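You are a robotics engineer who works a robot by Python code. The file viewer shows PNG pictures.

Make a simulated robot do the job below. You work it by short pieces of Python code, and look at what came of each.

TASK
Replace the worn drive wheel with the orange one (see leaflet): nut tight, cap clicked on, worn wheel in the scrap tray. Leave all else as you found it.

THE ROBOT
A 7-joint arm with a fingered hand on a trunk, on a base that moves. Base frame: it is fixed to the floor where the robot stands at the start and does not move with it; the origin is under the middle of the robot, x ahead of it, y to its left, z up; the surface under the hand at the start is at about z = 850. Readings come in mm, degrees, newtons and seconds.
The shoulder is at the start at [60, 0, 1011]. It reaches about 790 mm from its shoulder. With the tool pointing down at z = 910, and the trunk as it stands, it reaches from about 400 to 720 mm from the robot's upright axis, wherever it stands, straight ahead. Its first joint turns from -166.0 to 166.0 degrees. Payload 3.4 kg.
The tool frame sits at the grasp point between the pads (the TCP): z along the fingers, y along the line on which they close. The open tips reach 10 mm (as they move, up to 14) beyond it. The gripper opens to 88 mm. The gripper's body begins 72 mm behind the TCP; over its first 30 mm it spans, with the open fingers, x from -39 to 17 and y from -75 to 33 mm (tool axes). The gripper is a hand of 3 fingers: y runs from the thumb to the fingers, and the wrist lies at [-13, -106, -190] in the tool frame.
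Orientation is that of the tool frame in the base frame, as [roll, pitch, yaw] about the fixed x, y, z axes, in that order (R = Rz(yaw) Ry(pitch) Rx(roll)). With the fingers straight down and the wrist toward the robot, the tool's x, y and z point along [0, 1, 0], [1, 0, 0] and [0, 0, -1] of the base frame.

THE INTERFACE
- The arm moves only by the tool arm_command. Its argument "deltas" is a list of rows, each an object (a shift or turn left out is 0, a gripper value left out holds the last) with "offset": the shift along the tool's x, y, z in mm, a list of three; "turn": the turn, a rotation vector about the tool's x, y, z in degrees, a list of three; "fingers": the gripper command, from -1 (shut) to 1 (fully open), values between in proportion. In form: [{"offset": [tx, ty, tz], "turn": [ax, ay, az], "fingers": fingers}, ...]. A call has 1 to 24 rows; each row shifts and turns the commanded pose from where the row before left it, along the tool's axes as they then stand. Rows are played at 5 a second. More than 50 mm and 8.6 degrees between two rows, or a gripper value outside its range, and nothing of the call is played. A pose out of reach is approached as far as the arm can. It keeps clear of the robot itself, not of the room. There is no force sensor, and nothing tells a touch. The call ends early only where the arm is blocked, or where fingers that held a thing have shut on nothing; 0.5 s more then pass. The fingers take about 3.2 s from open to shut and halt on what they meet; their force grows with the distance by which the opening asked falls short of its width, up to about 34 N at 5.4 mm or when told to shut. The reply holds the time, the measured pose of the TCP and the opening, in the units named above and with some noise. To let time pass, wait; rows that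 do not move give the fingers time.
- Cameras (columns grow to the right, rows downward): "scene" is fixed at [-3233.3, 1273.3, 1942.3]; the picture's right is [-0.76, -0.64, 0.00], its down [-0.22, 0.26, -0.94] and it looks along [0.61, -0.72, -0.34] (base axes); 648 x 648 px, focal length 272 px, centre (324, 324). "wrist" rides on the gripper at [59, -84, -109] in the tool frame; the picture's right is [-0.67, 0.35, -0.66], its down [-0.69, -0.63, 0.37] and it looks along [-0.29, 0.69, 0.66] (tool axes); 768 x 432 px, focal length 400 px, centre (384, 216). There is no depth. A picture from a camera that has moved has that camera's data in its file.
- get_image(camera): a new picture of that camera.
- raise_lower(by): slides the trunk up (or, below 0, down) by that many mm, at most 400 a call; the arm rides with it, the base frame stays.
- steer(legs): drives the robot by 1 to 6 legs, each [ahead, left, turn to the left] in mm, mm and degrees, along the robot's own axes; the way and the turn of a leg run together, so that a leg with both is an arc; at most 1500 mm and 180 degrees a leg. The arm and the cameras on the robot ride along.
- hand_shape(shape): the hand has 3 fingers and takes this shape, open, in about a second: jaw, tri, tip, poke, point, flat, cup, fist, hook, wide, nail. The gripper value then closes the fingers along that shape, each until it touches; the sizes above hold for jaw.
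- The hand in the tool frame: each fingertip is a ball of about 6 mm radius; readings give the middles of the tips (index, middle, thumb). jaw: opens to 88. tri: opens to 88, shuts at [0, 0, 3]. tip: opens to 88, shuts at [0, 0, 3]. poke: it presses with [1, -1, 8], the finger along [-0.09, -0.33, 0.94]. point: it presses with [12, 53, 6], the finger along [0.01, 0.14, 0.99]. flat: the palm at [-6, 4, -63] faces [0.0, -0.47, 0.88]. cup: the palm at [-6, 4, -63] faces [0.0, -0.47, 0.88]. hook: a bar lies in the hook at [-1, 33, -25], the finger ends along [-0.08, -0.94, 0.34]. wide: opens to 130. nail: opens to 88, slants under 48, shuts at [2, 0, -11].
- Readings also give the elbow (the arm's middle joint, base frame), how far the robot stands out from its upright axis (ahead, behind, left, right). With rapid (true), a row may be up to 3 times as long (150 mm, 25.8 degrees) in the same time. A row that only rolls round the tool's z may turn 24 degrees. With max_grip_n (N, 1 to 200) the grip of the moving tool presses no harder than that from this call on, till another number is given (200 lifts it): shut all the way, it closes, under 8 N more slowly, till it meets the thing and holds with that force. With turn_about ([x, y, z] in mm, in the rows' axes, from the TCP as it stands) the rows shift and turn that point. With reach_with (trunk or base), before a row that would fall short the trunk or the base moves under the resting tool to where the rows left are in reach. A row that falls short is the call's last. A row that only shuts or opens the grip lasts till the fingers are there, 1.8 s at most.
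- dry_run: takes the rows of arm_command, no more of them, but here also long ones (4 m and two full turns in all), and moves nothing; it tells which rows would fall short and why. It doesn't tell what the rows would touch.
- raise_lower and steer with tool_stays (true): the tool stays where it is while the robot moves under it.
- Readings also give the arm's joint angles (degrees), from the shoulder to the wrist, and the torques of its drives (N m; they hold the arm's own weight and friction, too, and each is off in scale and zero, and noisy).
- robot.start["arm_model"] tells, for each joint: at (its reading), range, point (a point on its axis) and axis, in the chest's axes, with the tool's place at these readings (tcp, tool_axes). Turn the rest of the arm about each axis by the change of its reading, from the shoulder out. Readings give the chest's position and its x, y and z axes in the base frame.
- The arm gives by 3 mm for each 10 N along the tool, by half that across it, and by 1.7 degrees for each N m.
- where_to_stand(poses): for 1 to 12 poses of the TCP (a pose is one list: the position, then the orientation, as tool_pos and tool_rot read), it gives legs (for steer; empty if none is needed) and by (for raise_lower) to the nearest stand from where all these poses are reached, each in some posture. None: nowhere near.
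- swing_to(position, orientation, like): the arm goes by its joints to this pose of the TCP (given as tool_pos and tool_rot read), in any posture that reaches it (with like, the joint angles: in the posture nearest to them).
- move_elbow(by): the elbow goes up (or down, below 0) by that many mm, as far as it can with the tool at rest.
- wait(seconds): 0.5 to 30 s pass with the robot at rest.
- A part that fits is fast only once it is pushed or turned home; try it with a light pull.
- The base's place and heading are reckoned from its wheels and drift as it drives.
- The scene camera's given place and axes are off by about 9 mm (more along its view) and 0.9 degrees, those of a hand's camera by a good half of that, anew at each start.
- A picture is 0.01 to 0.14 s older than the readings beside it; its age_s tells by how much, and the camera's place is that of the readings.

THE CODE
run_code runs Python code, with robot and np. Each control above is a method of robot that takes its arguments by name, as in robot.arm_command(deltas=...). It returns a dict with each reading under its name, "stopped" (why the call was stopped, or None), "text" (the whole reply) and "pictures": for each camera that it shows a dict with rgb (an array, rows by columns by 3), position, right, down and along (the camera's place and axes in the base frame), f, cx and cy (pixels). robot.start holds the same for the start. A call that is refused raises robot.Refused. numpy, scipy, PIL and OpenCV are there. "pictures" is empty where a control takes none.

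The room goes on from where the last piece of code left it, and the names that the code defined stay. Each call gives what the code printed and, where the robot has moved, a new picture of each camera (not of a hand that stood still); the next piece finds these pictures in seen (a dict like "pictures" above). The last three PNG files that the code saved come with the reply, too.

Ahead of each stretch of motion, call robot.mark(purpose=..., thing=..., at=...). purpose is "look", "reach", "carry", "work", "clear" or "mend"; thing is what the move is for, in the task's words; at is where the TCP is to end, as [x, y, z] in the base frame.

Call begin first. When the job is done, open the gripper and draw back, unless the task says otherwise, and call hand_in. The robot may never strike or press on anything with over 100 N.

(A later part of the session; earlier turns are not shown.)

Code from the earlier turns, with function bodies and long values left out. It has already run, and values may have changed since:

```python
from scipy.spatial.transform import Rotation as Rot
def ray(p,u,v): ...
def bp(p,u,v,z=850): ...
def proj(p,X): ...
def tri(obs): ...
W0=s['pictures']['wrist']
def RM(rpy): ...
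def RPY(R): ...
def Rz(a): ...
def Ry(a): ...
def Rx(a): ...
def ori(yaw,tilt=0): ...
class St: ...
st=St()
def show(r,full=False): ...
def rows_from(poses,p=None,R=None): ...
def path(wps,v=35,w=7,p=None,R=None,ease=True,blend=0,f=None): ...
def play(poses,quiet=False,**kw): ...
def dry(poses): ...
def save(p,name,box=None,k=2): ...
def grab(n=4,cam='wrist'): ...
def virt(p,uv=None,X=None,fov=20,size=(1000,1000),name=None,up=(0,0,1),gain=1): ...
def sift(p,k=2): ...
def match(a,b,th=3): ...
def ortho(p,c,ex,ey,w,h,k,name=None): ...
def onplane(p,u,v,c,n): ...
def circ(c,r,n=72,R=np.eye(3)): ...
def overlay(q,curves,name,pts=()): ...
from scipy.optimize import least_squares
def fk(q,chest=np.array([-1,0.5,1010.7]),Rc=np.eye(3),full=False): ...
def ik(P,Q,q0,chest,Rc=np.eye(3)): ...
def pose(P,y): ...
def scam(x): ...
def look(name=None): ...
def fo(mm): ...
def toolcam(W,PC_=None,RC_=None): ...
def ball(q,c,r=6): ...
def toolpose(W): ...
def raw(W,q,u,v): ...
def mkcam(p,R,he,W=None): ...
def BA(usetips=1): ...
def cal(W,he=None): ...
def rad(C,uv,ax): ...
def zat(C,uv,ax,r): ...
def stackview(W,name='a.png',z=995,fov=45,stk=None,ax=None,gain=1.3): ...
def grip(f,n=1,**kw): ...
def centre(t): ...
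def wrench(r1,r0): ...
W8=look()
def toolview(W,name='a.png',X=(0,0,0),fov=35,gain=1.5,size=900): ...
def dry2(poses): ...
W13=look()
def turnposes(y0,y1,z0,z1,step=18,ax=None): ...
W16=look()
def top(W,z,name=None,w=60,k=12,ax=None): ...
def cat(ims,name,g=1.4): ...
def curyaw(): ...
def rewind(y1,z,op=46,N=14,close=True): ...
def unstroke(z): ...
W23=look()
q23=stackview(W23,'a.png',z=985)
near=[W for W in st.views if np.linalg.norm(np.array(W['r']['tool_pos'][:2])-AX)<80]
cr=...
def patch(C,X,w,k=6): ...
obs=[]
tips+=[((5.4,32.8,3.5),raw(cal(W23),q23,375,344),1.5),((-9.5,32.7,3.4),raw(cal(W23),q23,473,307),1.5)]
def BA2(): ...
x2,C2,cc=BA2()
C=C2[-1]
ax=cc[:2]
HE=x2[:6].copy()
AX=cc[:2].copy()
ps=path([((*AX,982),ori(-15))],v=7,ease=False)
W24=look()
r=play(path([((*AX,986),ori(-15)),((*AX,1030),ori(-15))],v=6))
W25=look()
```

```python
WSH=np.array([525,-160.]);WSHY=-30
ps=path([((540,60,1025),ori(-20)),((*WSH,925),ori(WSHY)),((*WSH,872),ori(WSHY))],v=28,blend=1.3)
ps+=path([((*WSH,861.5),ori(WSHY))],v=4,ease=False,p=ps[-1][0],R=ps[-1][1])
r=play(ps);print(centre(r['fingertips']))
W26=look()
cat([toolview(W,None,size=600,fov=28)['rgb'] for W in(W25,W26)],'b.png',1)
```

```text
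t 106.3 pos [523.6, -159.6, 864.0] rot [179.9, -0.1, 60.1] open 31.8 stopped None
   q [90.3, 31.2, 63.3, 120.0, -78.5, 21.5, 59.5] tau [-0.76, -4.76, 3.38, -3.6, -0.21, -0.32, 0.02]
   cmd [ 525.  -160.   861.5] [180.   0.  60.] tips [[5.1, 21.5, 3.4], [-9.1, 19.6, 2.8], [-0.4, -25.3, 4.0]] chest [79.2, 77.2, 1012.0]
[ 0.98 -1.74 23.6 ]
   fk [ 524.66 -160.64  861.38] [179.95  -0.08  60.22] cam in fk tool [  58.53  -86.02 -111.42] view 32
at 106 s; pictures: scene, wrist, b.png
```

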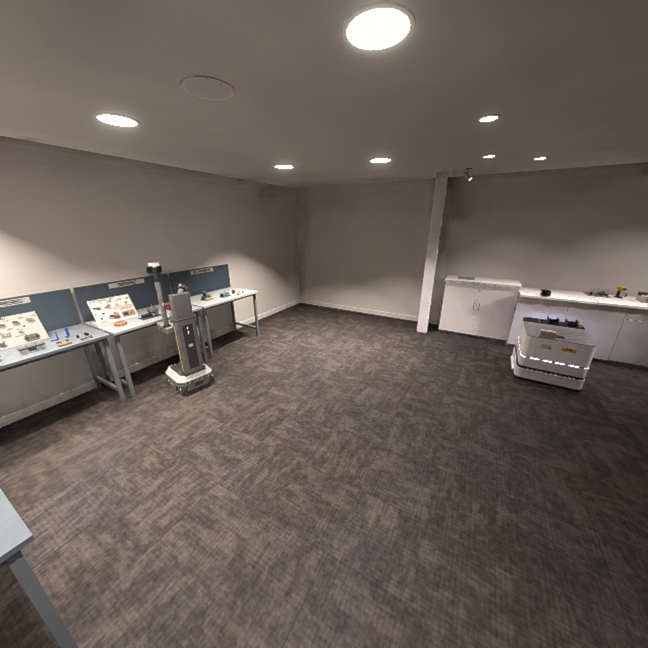

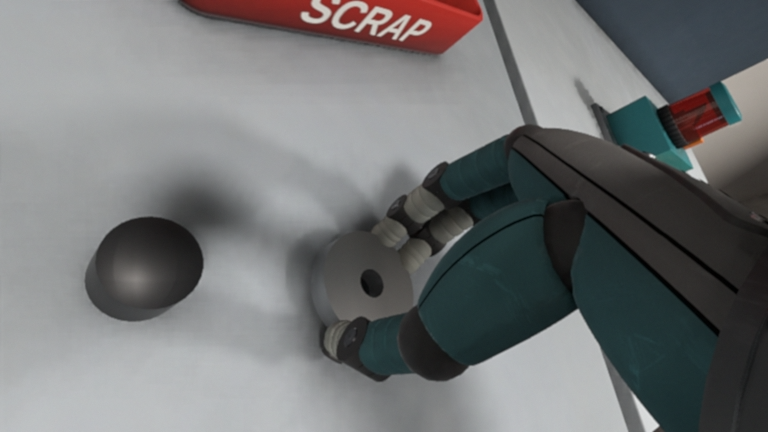

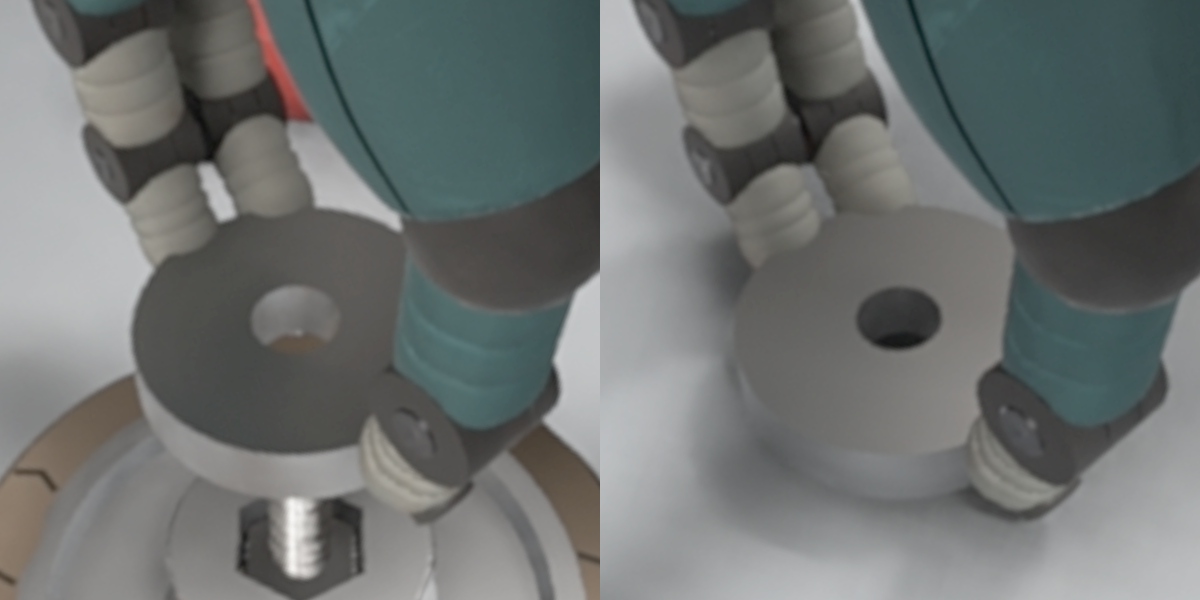

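```python
P=st.p+[0,0,-1.5]
r=play([[P,st.R.copy(),None],[P,st.R.copy(),fo(56)]])
W27=look();toolview(W27,'b.png')
robot.mark(purpose='reach',thing='worn wheel',at=[547.9,184.8,967])
st.p=st.p+[-0.4,0.4,0.8]
ps=path([((*WSH,915),ori(-30)),((535,50,1040),ori(-20)),((*AX,1045),ori(-15)),((*AX,990),ori(-15))],v=32,blend=.8)
ps[4][2]=fo(60)
r=play(ps)
W28=look();q28=stackview(W28,'a.png',z=975)
```

```text
t 107.7 pos [524.0, -160.0, 861.8] rot [179.8, -0.1, 60.1] open 57.1 stopped None
   q [90.0, 31.4, 62.9, 119.9, -78.9, 21.4, 59.8] tau [-0.28, -4.42, 3.53, -3.58, -0.12, -0.22, -0.01]
   cmd [ 525. -160.  860.] [180.   0.  60.] tips [[4.4, 33.9, 3.5], [-9.9, 33.5, 4.1], [-0.3, -35.2, 3.2]] chest [79.2, 77.2, 1012.1]
   fk [ 524.86 -161.24  860.02] [179.96  -0.12  60.2 ] cam in fk tool [  58.42  -85.75 -112.12] view 33
t 111.5 pos [547.6, 183.7, 989.6] rot [179.9, 0.3, 75.1] open 61.5 stopped None
   q [99.7, 2.6, 123.1, 115.0, -37.5, 42.0, 60.6] tau [-0.43, 2.19, 0.04, -4.73, -0.32, -0.27, 0.03]
   cmd [547.89 184.78 990.  ] [180.   0.  75.] tips [[4.6, 36.3, 3.9], [-10.1, 35.5, 4.0], [0.1, -36.5, 3.2]] chest [79.2, 77.9, 1011.7]
   fk [547.96 182.91 988.87] [-179.93    0.32   75.09] cam in fk tool [  60.26  -85.44 -110.26] view 34
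at 112 s; pictures: scene, wrist, b.png, a.png
```

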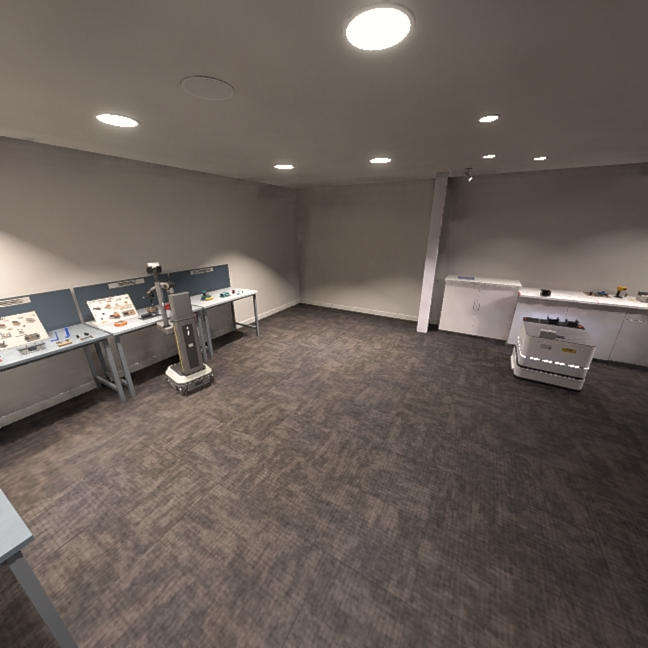

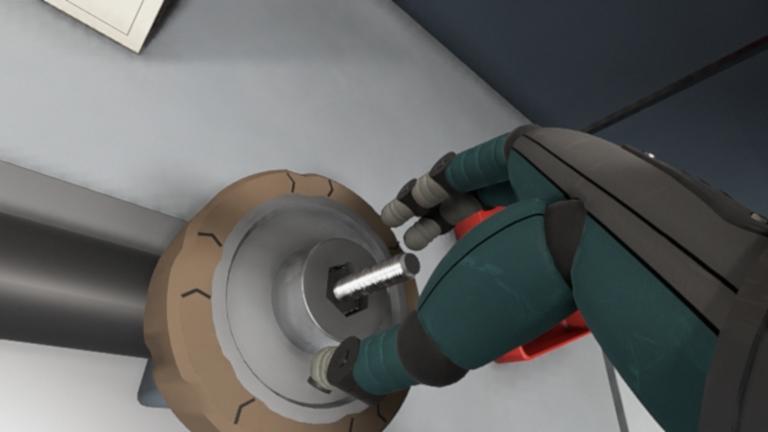

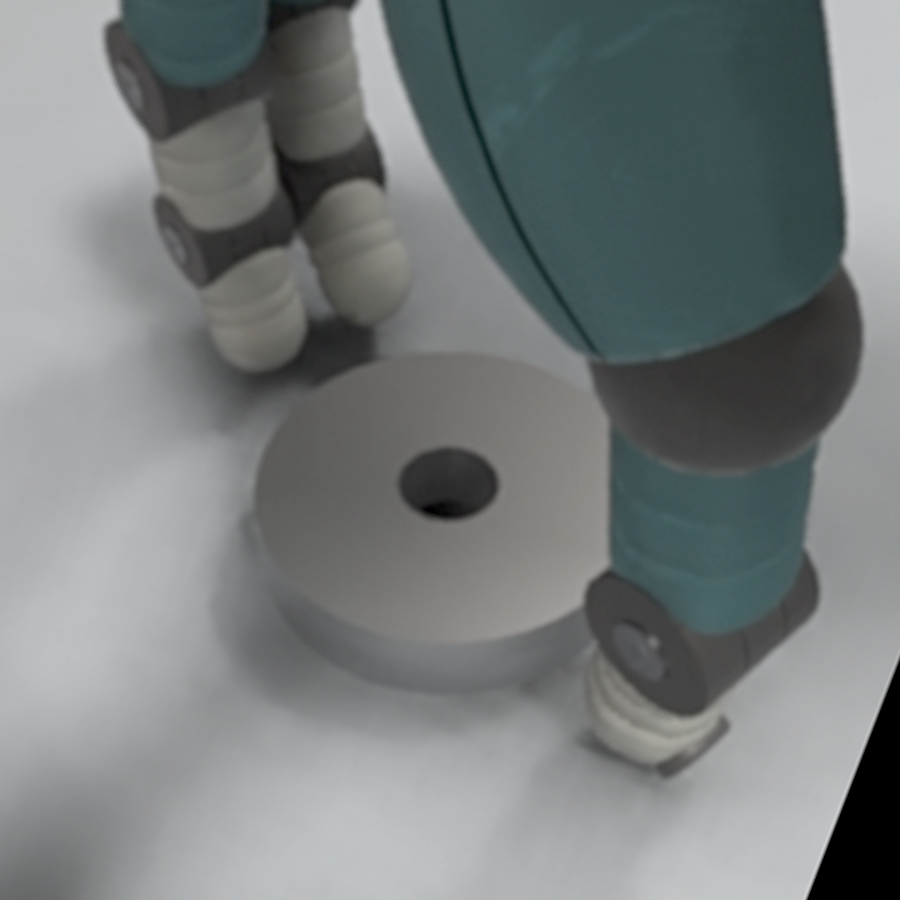

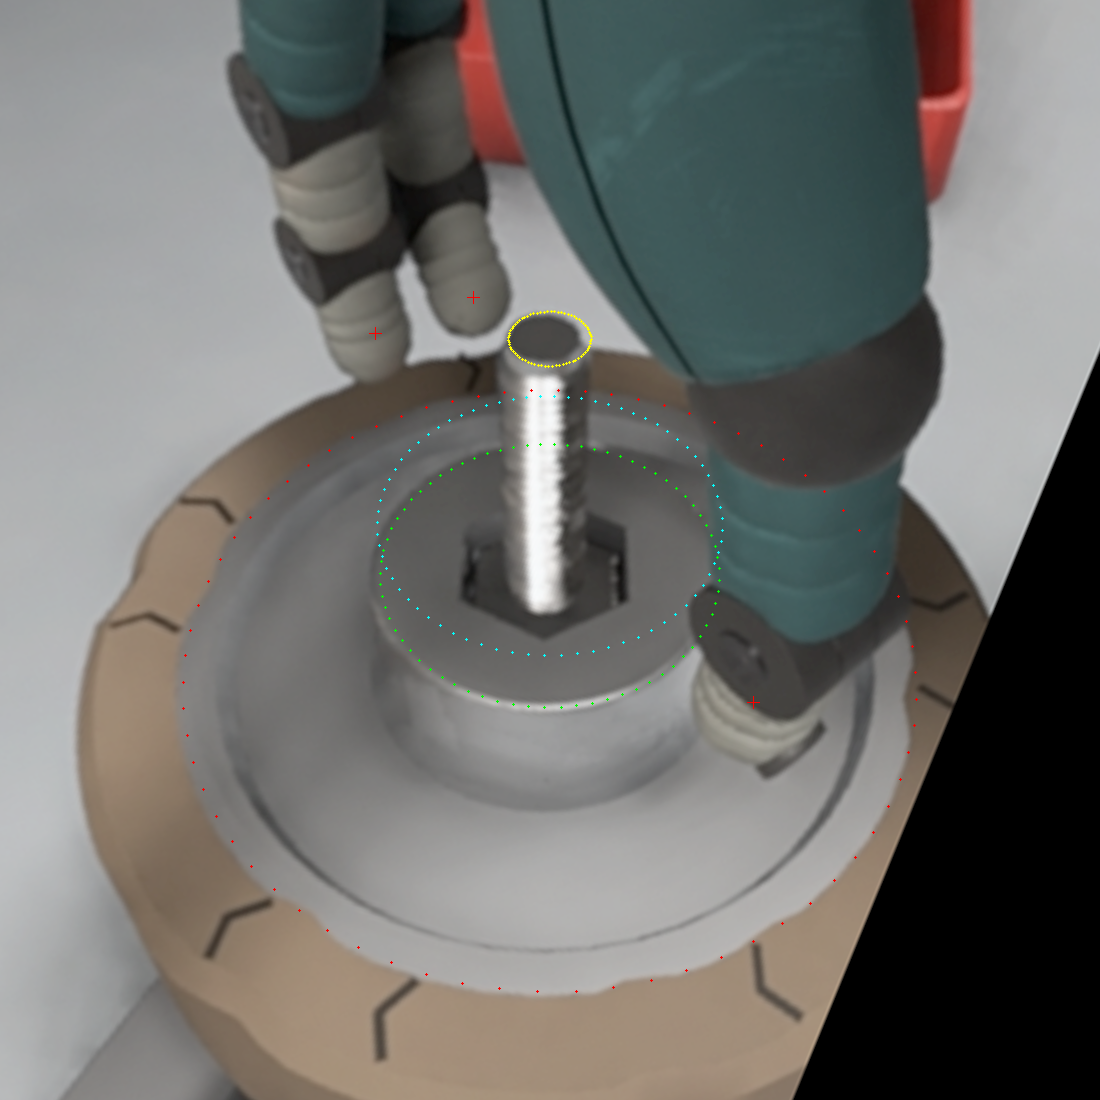

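```python
for z,n in((892,'c.png'),):
    cat([ortho(cal(W),(730,-110,z),(0,-1,0),(-1,0,0),400,400,1.25) for W in(W16,W13,W8)],n,1)
ps=path([((548.2,185.5,966.5),ori(-15))],v=8,ease=False)
r=play(ps+[[ps[-1][0],ps[-1][1],-1]],max_grip_n=20);print(centre(r['fingertips']))
W29=look()
robot.mark(purpose='carry',thing='worn wheel',at=[730,-110,900])
r=play(path([((548.2,185,980),ori(-15))],v=4));print(centre(r['fingertips']),wrench(r,W28['r']))
W30=look()
cat([toolview(W,None,size=750,fov=55,X=(0,0,5))['rgb'] for W in(W29,W30)],'b.png',1)
```

```text
t 114.7 pos [548.2, 187.1, 967.4] rot [-179.9, 0.3, 75.0] open 35.2 stopped None
   q [99.4, -1.2, 121.5, 117.2, -35.7, 36.9, 61.3] tau [-0.63, 2.23, -0.02, -4.54, -0.22, -0.13, 0.03]
   cmd [548.2 185.5 966.5] [-180.    0.   75.] tips [[5.6, 24.1, 2.6], [-8.8, 24.8, 3.8], [-0.4, -24.5, 1.7]] chest [79.4, 77.9, 1011.7]
[-2.77  0.46 25.07]
   fk [549.16 185.41 966.1 ] [-179.99    0.19   75.17] cam in fk tool [  60.45  -83.64 -110.48] view 35
t 116.2 pos [548.2, 185.5, 981.2] rot [-179.9, 0.3, 75.0] open 33.9 stopped None
   q [98.5, 1.0, 121.3, 115.7, -36.6, 40.0, 60.7] tau [-0.52, 2.62, -0.32, -7.5, -0.55, -0.53, 0.0]
   cmd [548.2 185.  980. ] [180.   0.  75.] tips [[5.9, 24.4, 2.5], [-10.0, 24.5, 2.7], [-0.2, -24.6, 2.9]] chest [79.6, 78.0, 1011.7]
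[-2.2   0.53 25.21] (array([-0.72, -0.3 ,  6.75]), array([-0.76, -0.3 ,  6.73,  0.03]))
   fk [549.13 184.11 980.25] [-179.94    0.26   75.11] cam in fk tool [  61.    -84.78 -111.14] view 36
at 116 s; pictures: scene, wrist, c.png, b.png
```

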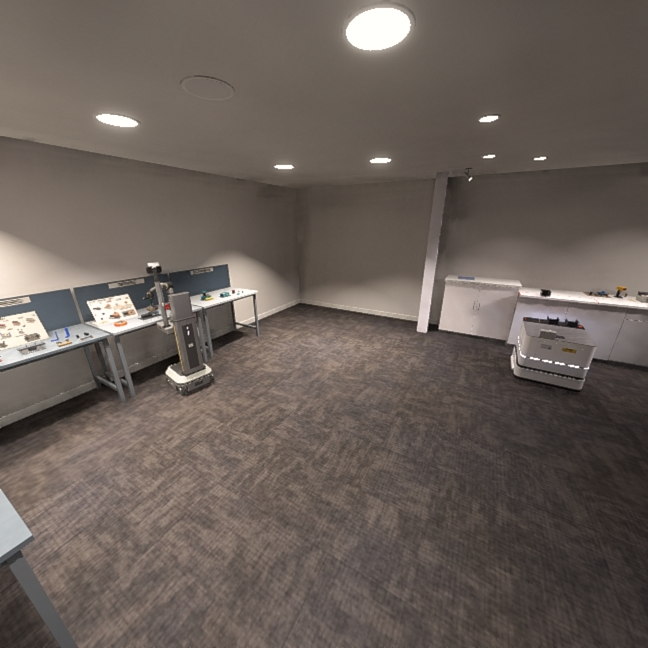

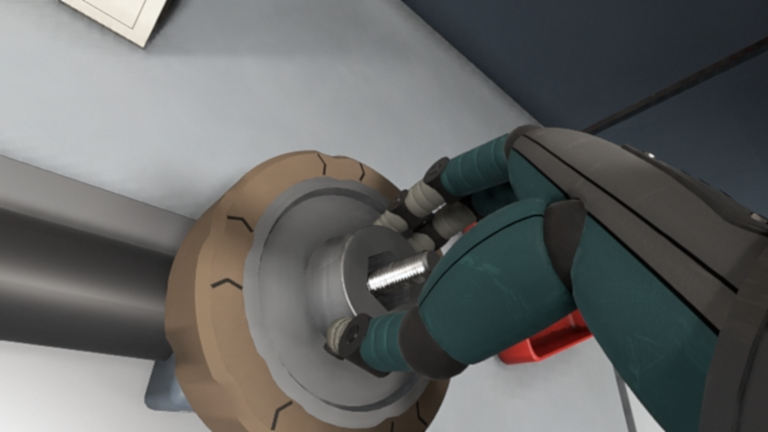

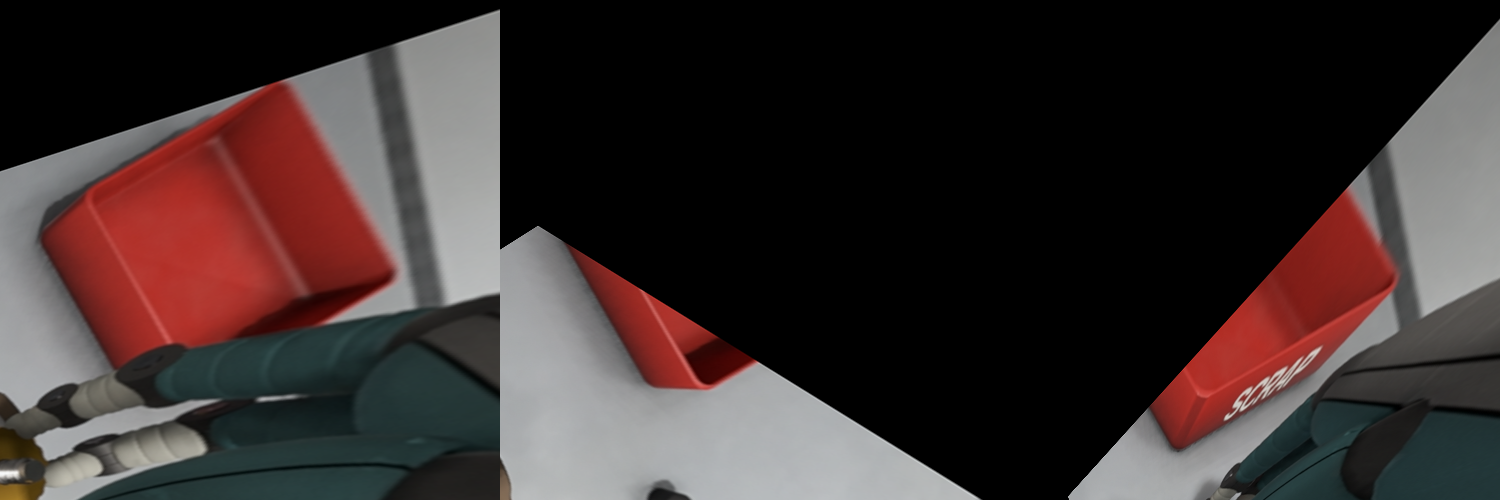

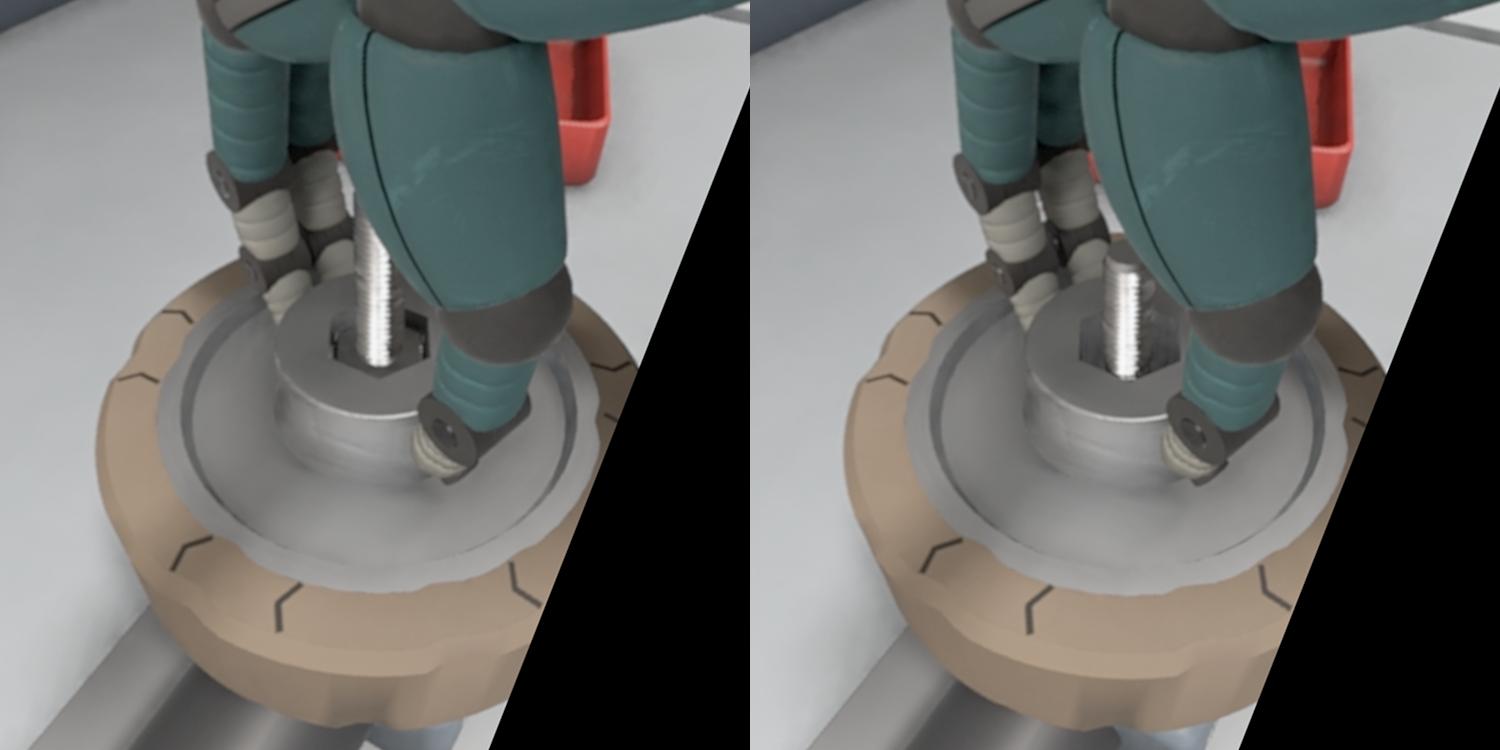

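```python
TRAY=np.array([740,-104.])
ps=path([((548.2,185,1072),ori(-15))],v=10)
ps2=path([((590,90,1070),ori(-16)),((700,-50,985),ori(-17)),((*TRAY,960),ori(-17))],v=24,blend=1.5,p=ps[-1][0],R=ps[-1][1])
print(len(ps),len(ps2),dry2([ps[-1]]+ps2+[((*TRAY,900),ori(-17))]))
r=play(ps);print(wrench(r,W25['r']))
W31=look()
cat([toolview(W,None,size=750,fov=55,X=(0,0,5))['rgb'] for W in(W30,W31)],'b.png',1)
```

```text
11 18 every row is in reach
fingertips at the last pose, as now bent (base frame): [[764.0, -104.0, 898.0], [760.0, -120.0, 898.0], [716.0, -96.0, 898.0]]
t 118.7 pos [548.6, 185.9, 1072.4] rot [-179.9, 0.3, 75.0] open 33.7 stopped None
   q [94.2, 8.8, 122.0, 102.8, -37.5, 57.5, 54.8] tau [-0.56, 1.9, 1.35, -7.65, -0.72, -0.55, -0.02]
   cmd [ 548.2  185.  1072. ] [-180.    0.   75.] tips [[5.9, 24.4, 2.5], [-10.0, 24.5, 2.7], [-0.2, -24.6, 2.9]] chest [79.7, 78.0, 1011.7]
(array([ 0.13, -0.08,  5.18]), array([ 0.12, -0.08,  5.17,  0.01]))
   fk [ 548.6   183.62 1071.03] [-179.94    0.23   75.11] cam in fk tool [  60.82  -84.39 -111.13] view 37
at 119 s; pictures: scene, wrist, b.png
```

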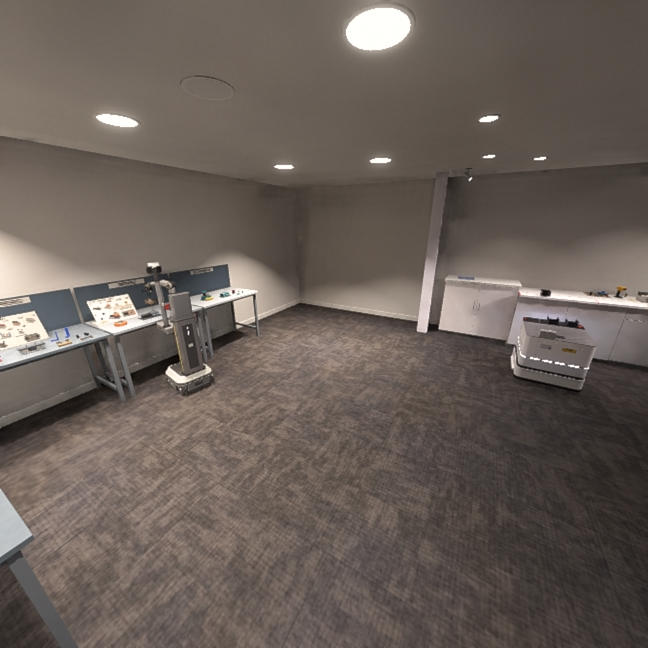

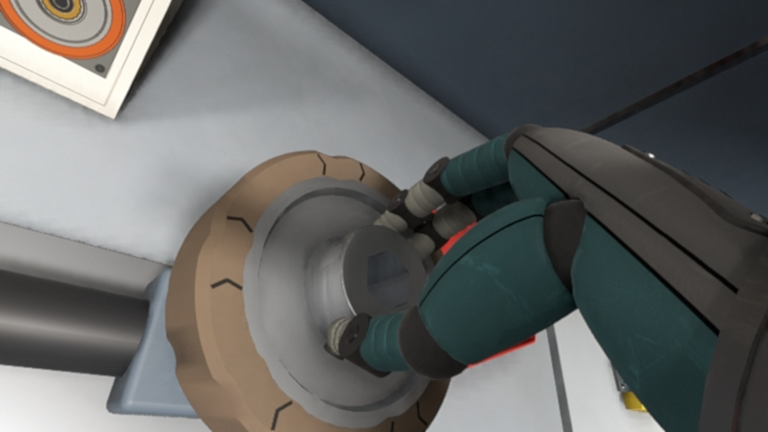

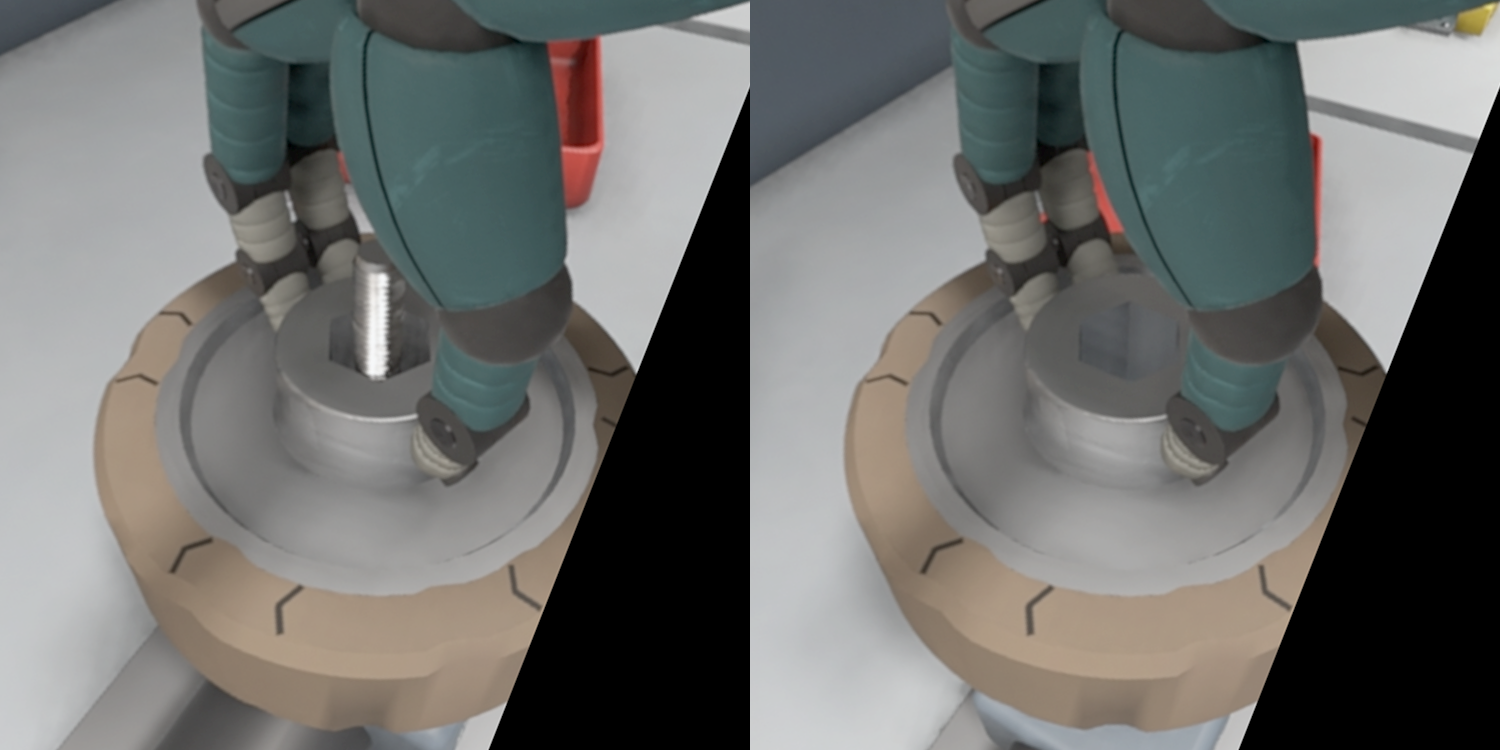

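```python
qq=toolview(W31,None,size=750,fov=55,X=(0,0,5))
zb=[zat(qq,(377,728),np.array([-.5,0]),r_) for r_ in(59,61,62.5)];print(zb)
if max(zb)<55:
    r=play(ps2)
    W32=look()
    C=cal(W32);q=virt(C,X=(*TRAY,880),fov=80,size=(1100,900))
    overlay(q,[circ((*TRAY,856),62),circ((*TRAY,890),62)],'a.png')
```

```text
[np.float64(51.51859899526758), np.float64(44.63339028985763), np.float64(39.46949525639343)]
t 123.9 pos [738.8, -104.2, 962.1] rot [180.0, 0.2, 73.2] open 32.4 stopped None
   q [43.7, 54.8, 55.6, 56.0, -55.3, 51.3, 21.2] tau [-0.03, -11.44, 6.25, -5.38, -0.23, -0.95, 0.09]
   cmd [ 740. -104.  960.] [-180.    0.   73.] tips [[4.1, 23.2, 4.0], [-10.5, 23.4, 4.1], [-0.2, -24.6, 2.9]] chest [81.4, 76.3, 1012.0]
   fk [ 738.87 -103.88  961.27] [179.95   0.14  73.14] cam in fk tool [  59.87  -84.44 -110.37] view 38
at 124 s; pictures: scene, wrist, a.png
```

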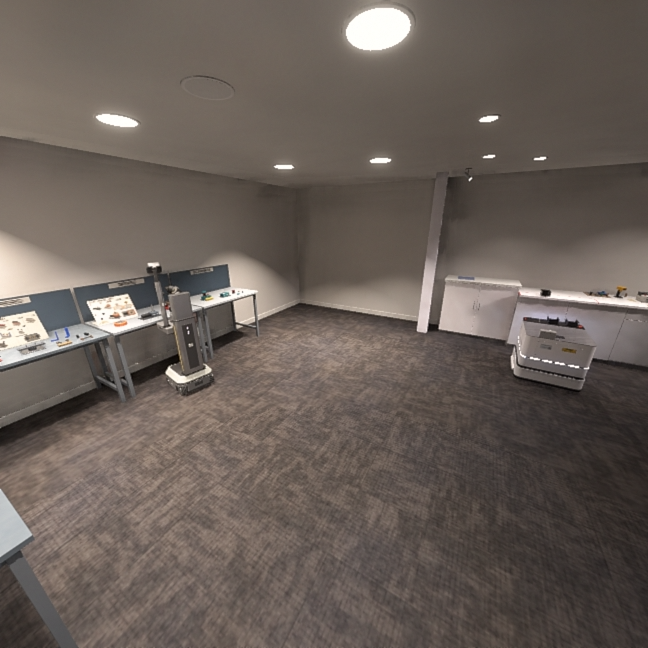

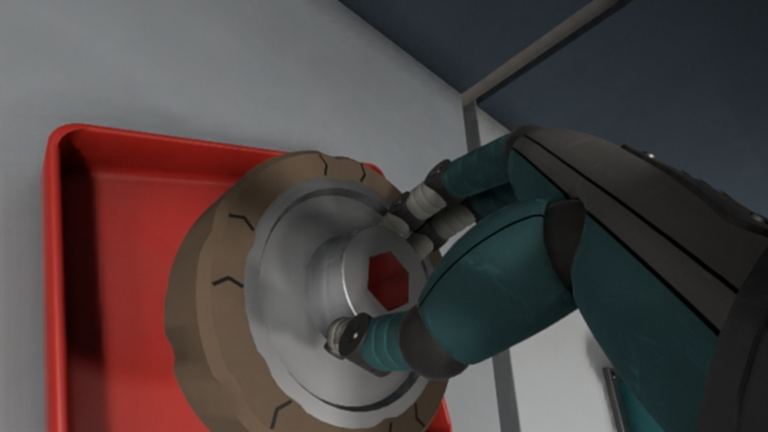

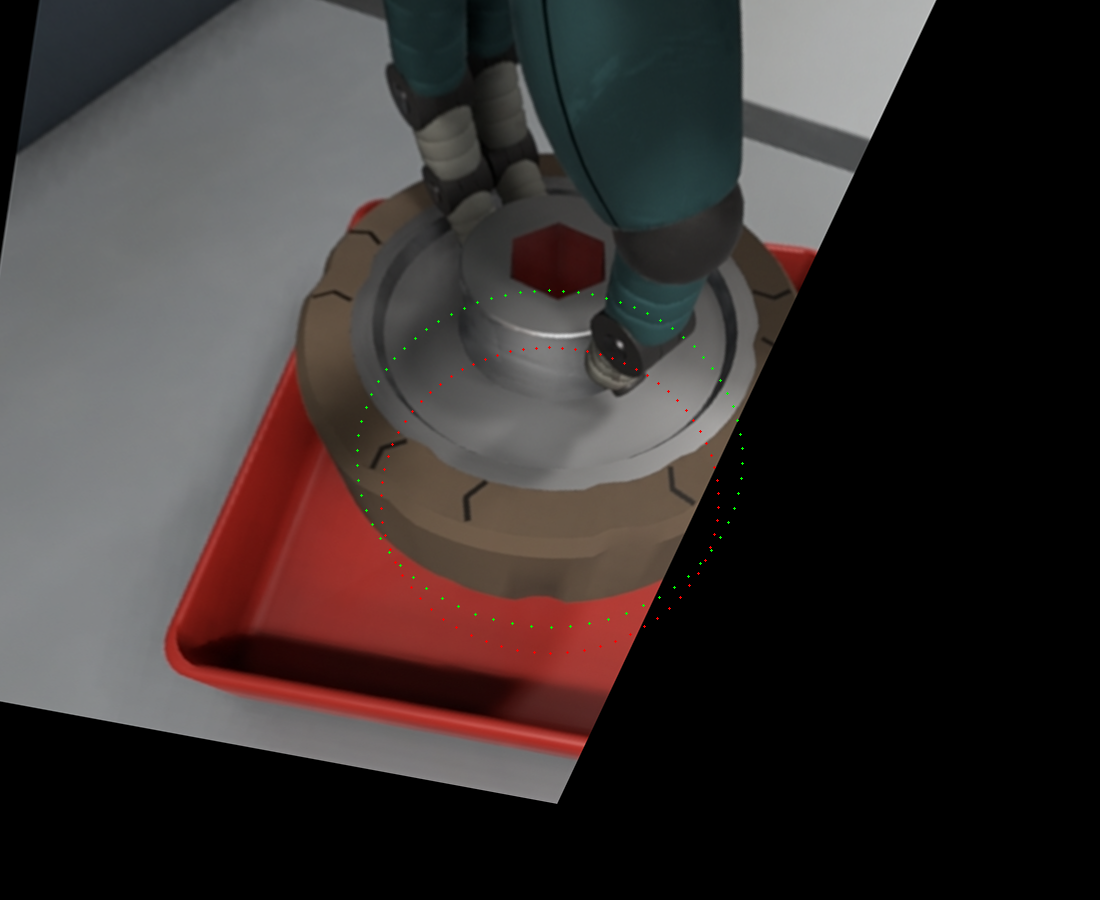

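```python
ps=path([((*TRAY,912),ori(-17))],v=14);ps+=path([((*TRAY,900),ori(-17))],v=4,ease=False,p=ps[-1][0],R=ps[-1][1])
r=play(ps);print(wrench(r,W32['r']))
W33=look()
cat([toolview(W,None,size=750,fov=55,X=(0,0,5))['rgb'] for W in(W32,W33)],'b.png',1)
```

```text
t 125.8 pos [739.4, -102.3, 902.2] rot [180.0, 0.2, 73.2] open 32.4 stopped None
   q [44.7, 58.1, 53.0, 62.1, -59.9, 43.7, 26.4] tau [-0.44, -10.89, 6.52, -5.9, -0.38, -0.93, 0.08]
   cmd [ 740. -104.  900.] [-180.    0.   73.] tips [[4.1, 23.2, 4.0], [-10.5, 23.4, 4.1], [-0.2, -24.6, 2.9]] chest [81.4, 76.2, 1012.2]
(array([ 0.41, -0.39, -0.18]), array([ 0.39, -0.38, -0.17,  0.02]))
   fk [ 739.72 -103.52  901.33] [179.97   0.12  73.18] cam in fk tool [  59.4   -82.65 -110.35] view 39
at 126 s; pictures: scene, wrist, b.png
```

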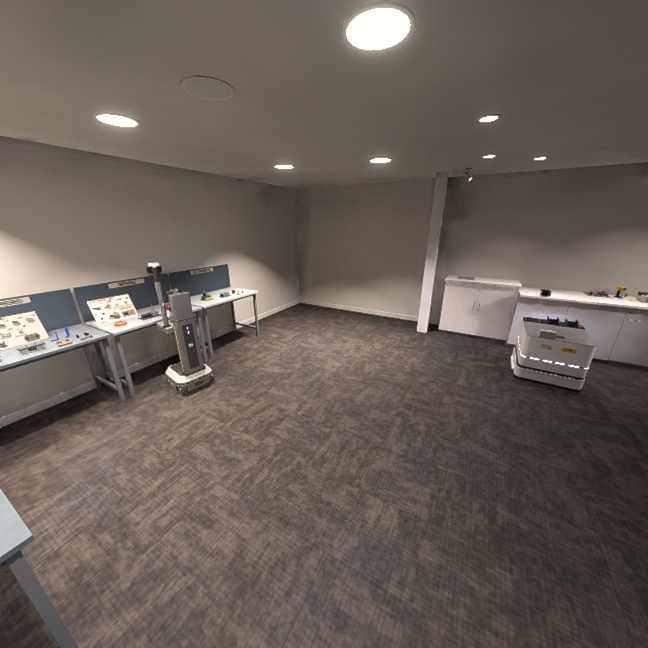

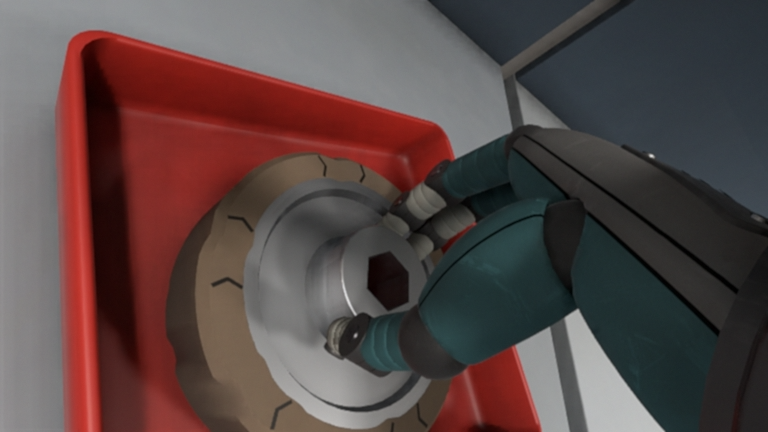

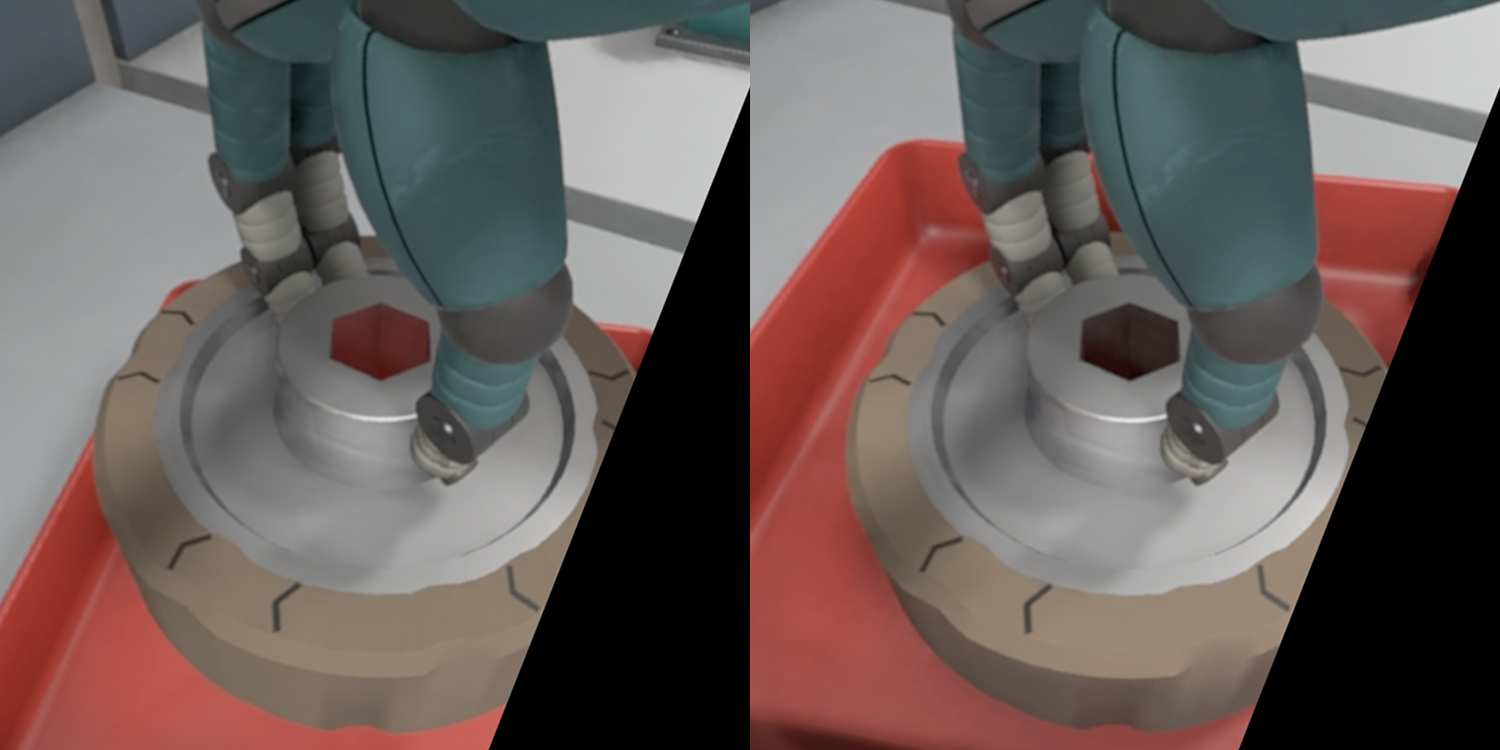

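```python
for z in(896.5,893.5):
    r=play(path([((*TRAY,z),ori(-17))],v=4,ease=False));F=wrench(r,W33['r'])[0];print(F)
    if F[2]<-2.5: break
W34=look()
cat([toolview(W,None,size=750,fov=55,X=(0,0,5))['rgb'] for W in(W33,W34)],'b.png',1)
```

```text
t 126.3 pos [739.0, -102.2, 900.6] rot [179.9, 0.1, 73.1] open 32.7 stopped None
   q [44.8, 58.0, 52.8, 62.5, -60.0, 43.3, 26.7] tau [-0.09, -9.61, 4.72, -4.28, -0.26, -0.41, -0.03]
   cmd [ 740.  -104.   896.5] [-180.    0.   73.] tips [[4.1, 23.2, 4.0], [-9.4, 24.2, 3.1], [-0.2, -25.8, 2.3]] chest [81.3, 76.4, 1012.2]
[-1.21 -0.21 -3.54]
   fk [ 739.4  -103.72  900.06] [179.86   0.13  73.14] cam in fk tool [  59.93  -84.64 -110.18] view 40
at 126 s; pictures: scene, wrist, b.png
```

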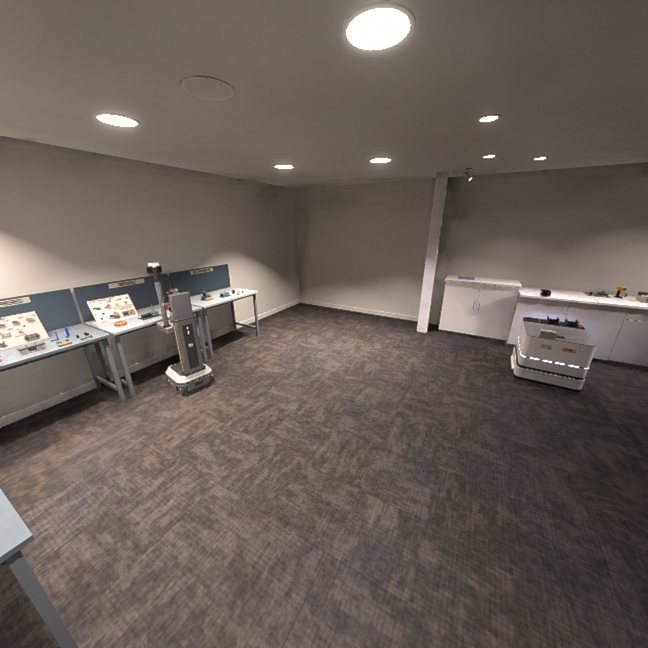

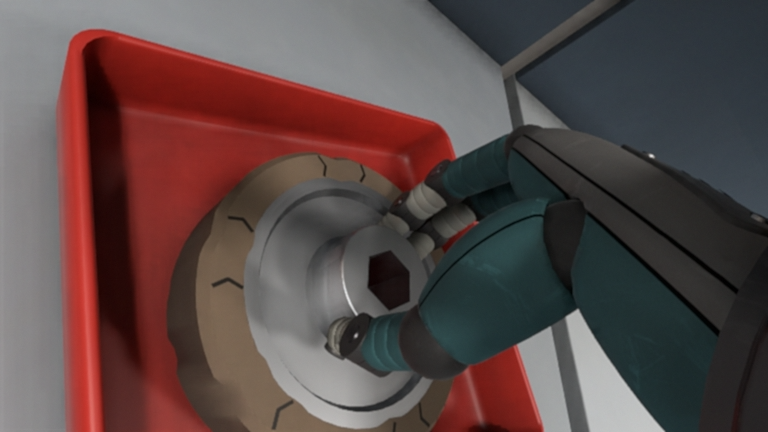

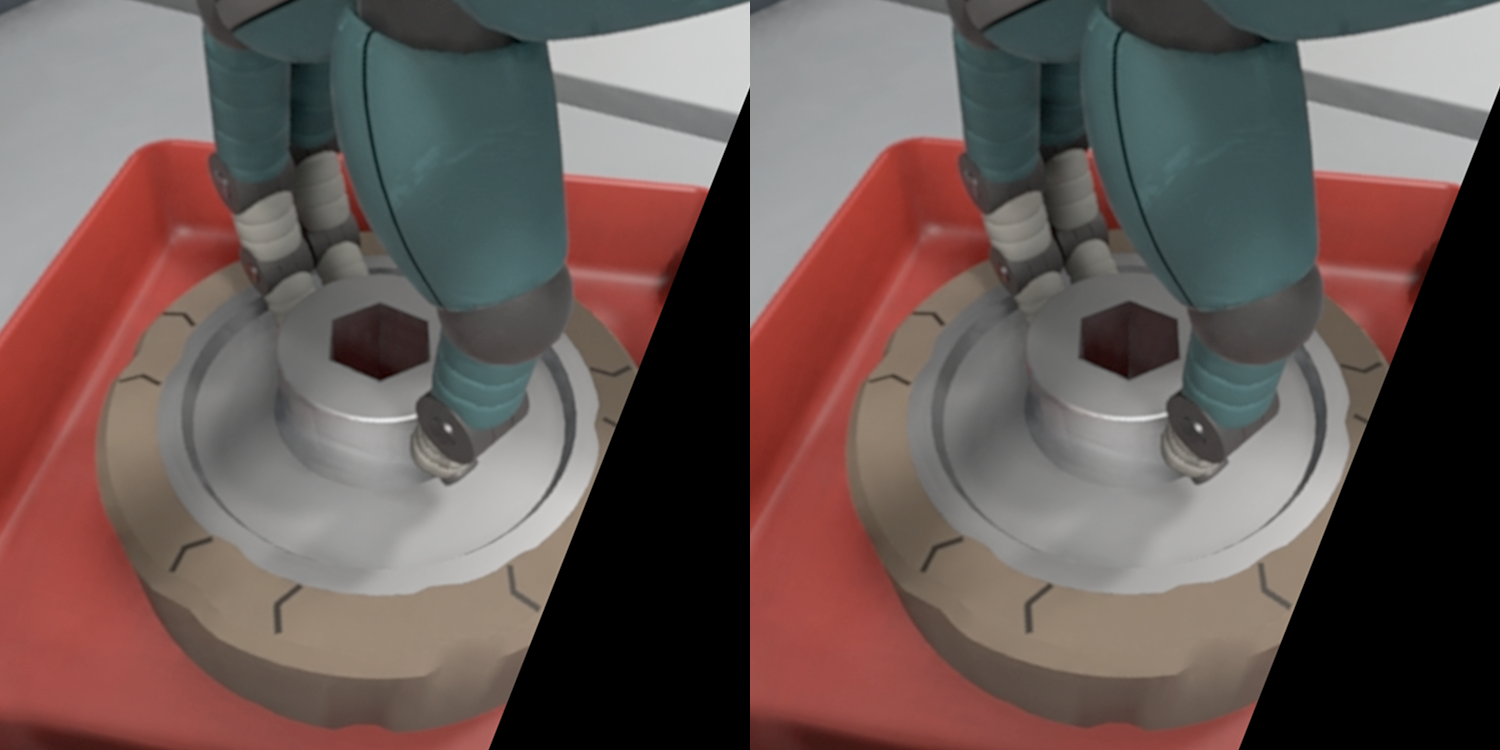

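```python
robot.mark(purpose='clear',thing='worn wheel',at=[740,-104,960])
r=grip(fo(62))
W35=look()
OW=bp(cal(W0),177,15,903)[:2];print(OW)
st.p=st.p+[-0.5,0.5,1.5]
robot.mark(purpose='reach',thing='orange wheel',at=[float(OW[0]),float(OW[1]),897])
OWY=45
ps=path([((*TRAY,950),ori(-17)),((660,0,1040),ori(-8)),((545,200,1065),ori(12)),((500,420,1020),ori(35)),((*OW,975),ori(OWY)),((*OW,935),ori(OWY))],v=40,blend=1.0)
print(len(ps));d=dry(ps);print(d)
if d.startswith('every'):
    r=play(ps)
    W36=look()
    OST=((887,48.7),(903,21.3),(887,60),(855,62.5))
    q36=stackview(W36,'a.png',z=895,stk=OST,ax=OW,fov=50)
    cat([top(W25,972.5,w=40,k=12),top(W28,972.5,w=40,k=12),top(W36,903,w=40,k=12,ax=OW)],'b.png',1.6)
```

```text
t 128.7 pos [738.0, -102.3, 899.8] rot [179.9, 0.2, 73.2] open 59.1 stopped None
   q [44.8, 58.0, 52.6, 62.7, -60.0, 43.0, 26.8] tau [-0.46, -7.62, 3.81, -3.12, -0.09, -0.2, 0.04]
   cmd [ 740.  -104.   896.5] [-180.    0.   73.] tips [[5.2, 36.5, 2.9], [-9.1, 36.7, 3.6], [0.4, -38.6, 1.8]] chest [80.5, 76.2, 1011.3]
   fk [ 739.34 -103.69  898.65] [179.82   0.13  73.17] cam in fk tool [  59.77  -85.13 -110.15] view 41
[478.78 556.33]
23
every row is in reach
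fingertips at the last pose, as now bent (base frame): [[501.0, 586.0, 931.0], [510.0, 576.0, 931.0], [452.0, 530.0, 932.0]]
t 134.5 pos [477.8, 557.2, 932.6] rot [179.9, 0.2, 134.8] open 59.5 stopped None
   q [-23.3, 45.8, 51.7, 76.1, -61.7, 44.7, 44.3] tau [-0.09, -7.78, 4.48, -3.66, -0.12, -0.35, -0.06]
   cmd [478.78 556.33 935.  ] [180.   0. 135.] tips [[5.2, 36.5, 2.9], [-9.6, 37.5, 2.9], [0.4, -38.6, 1.8]] chest [79.7, 77.5, 1010.2]
   fk [478.37 555.5  932.72] [179.86   0.04 134.88] cam in fk tool [  60.05  -82.21 -108.13] view 42
at 134 s; pictures: scene, wrist, a.png, b.png
```

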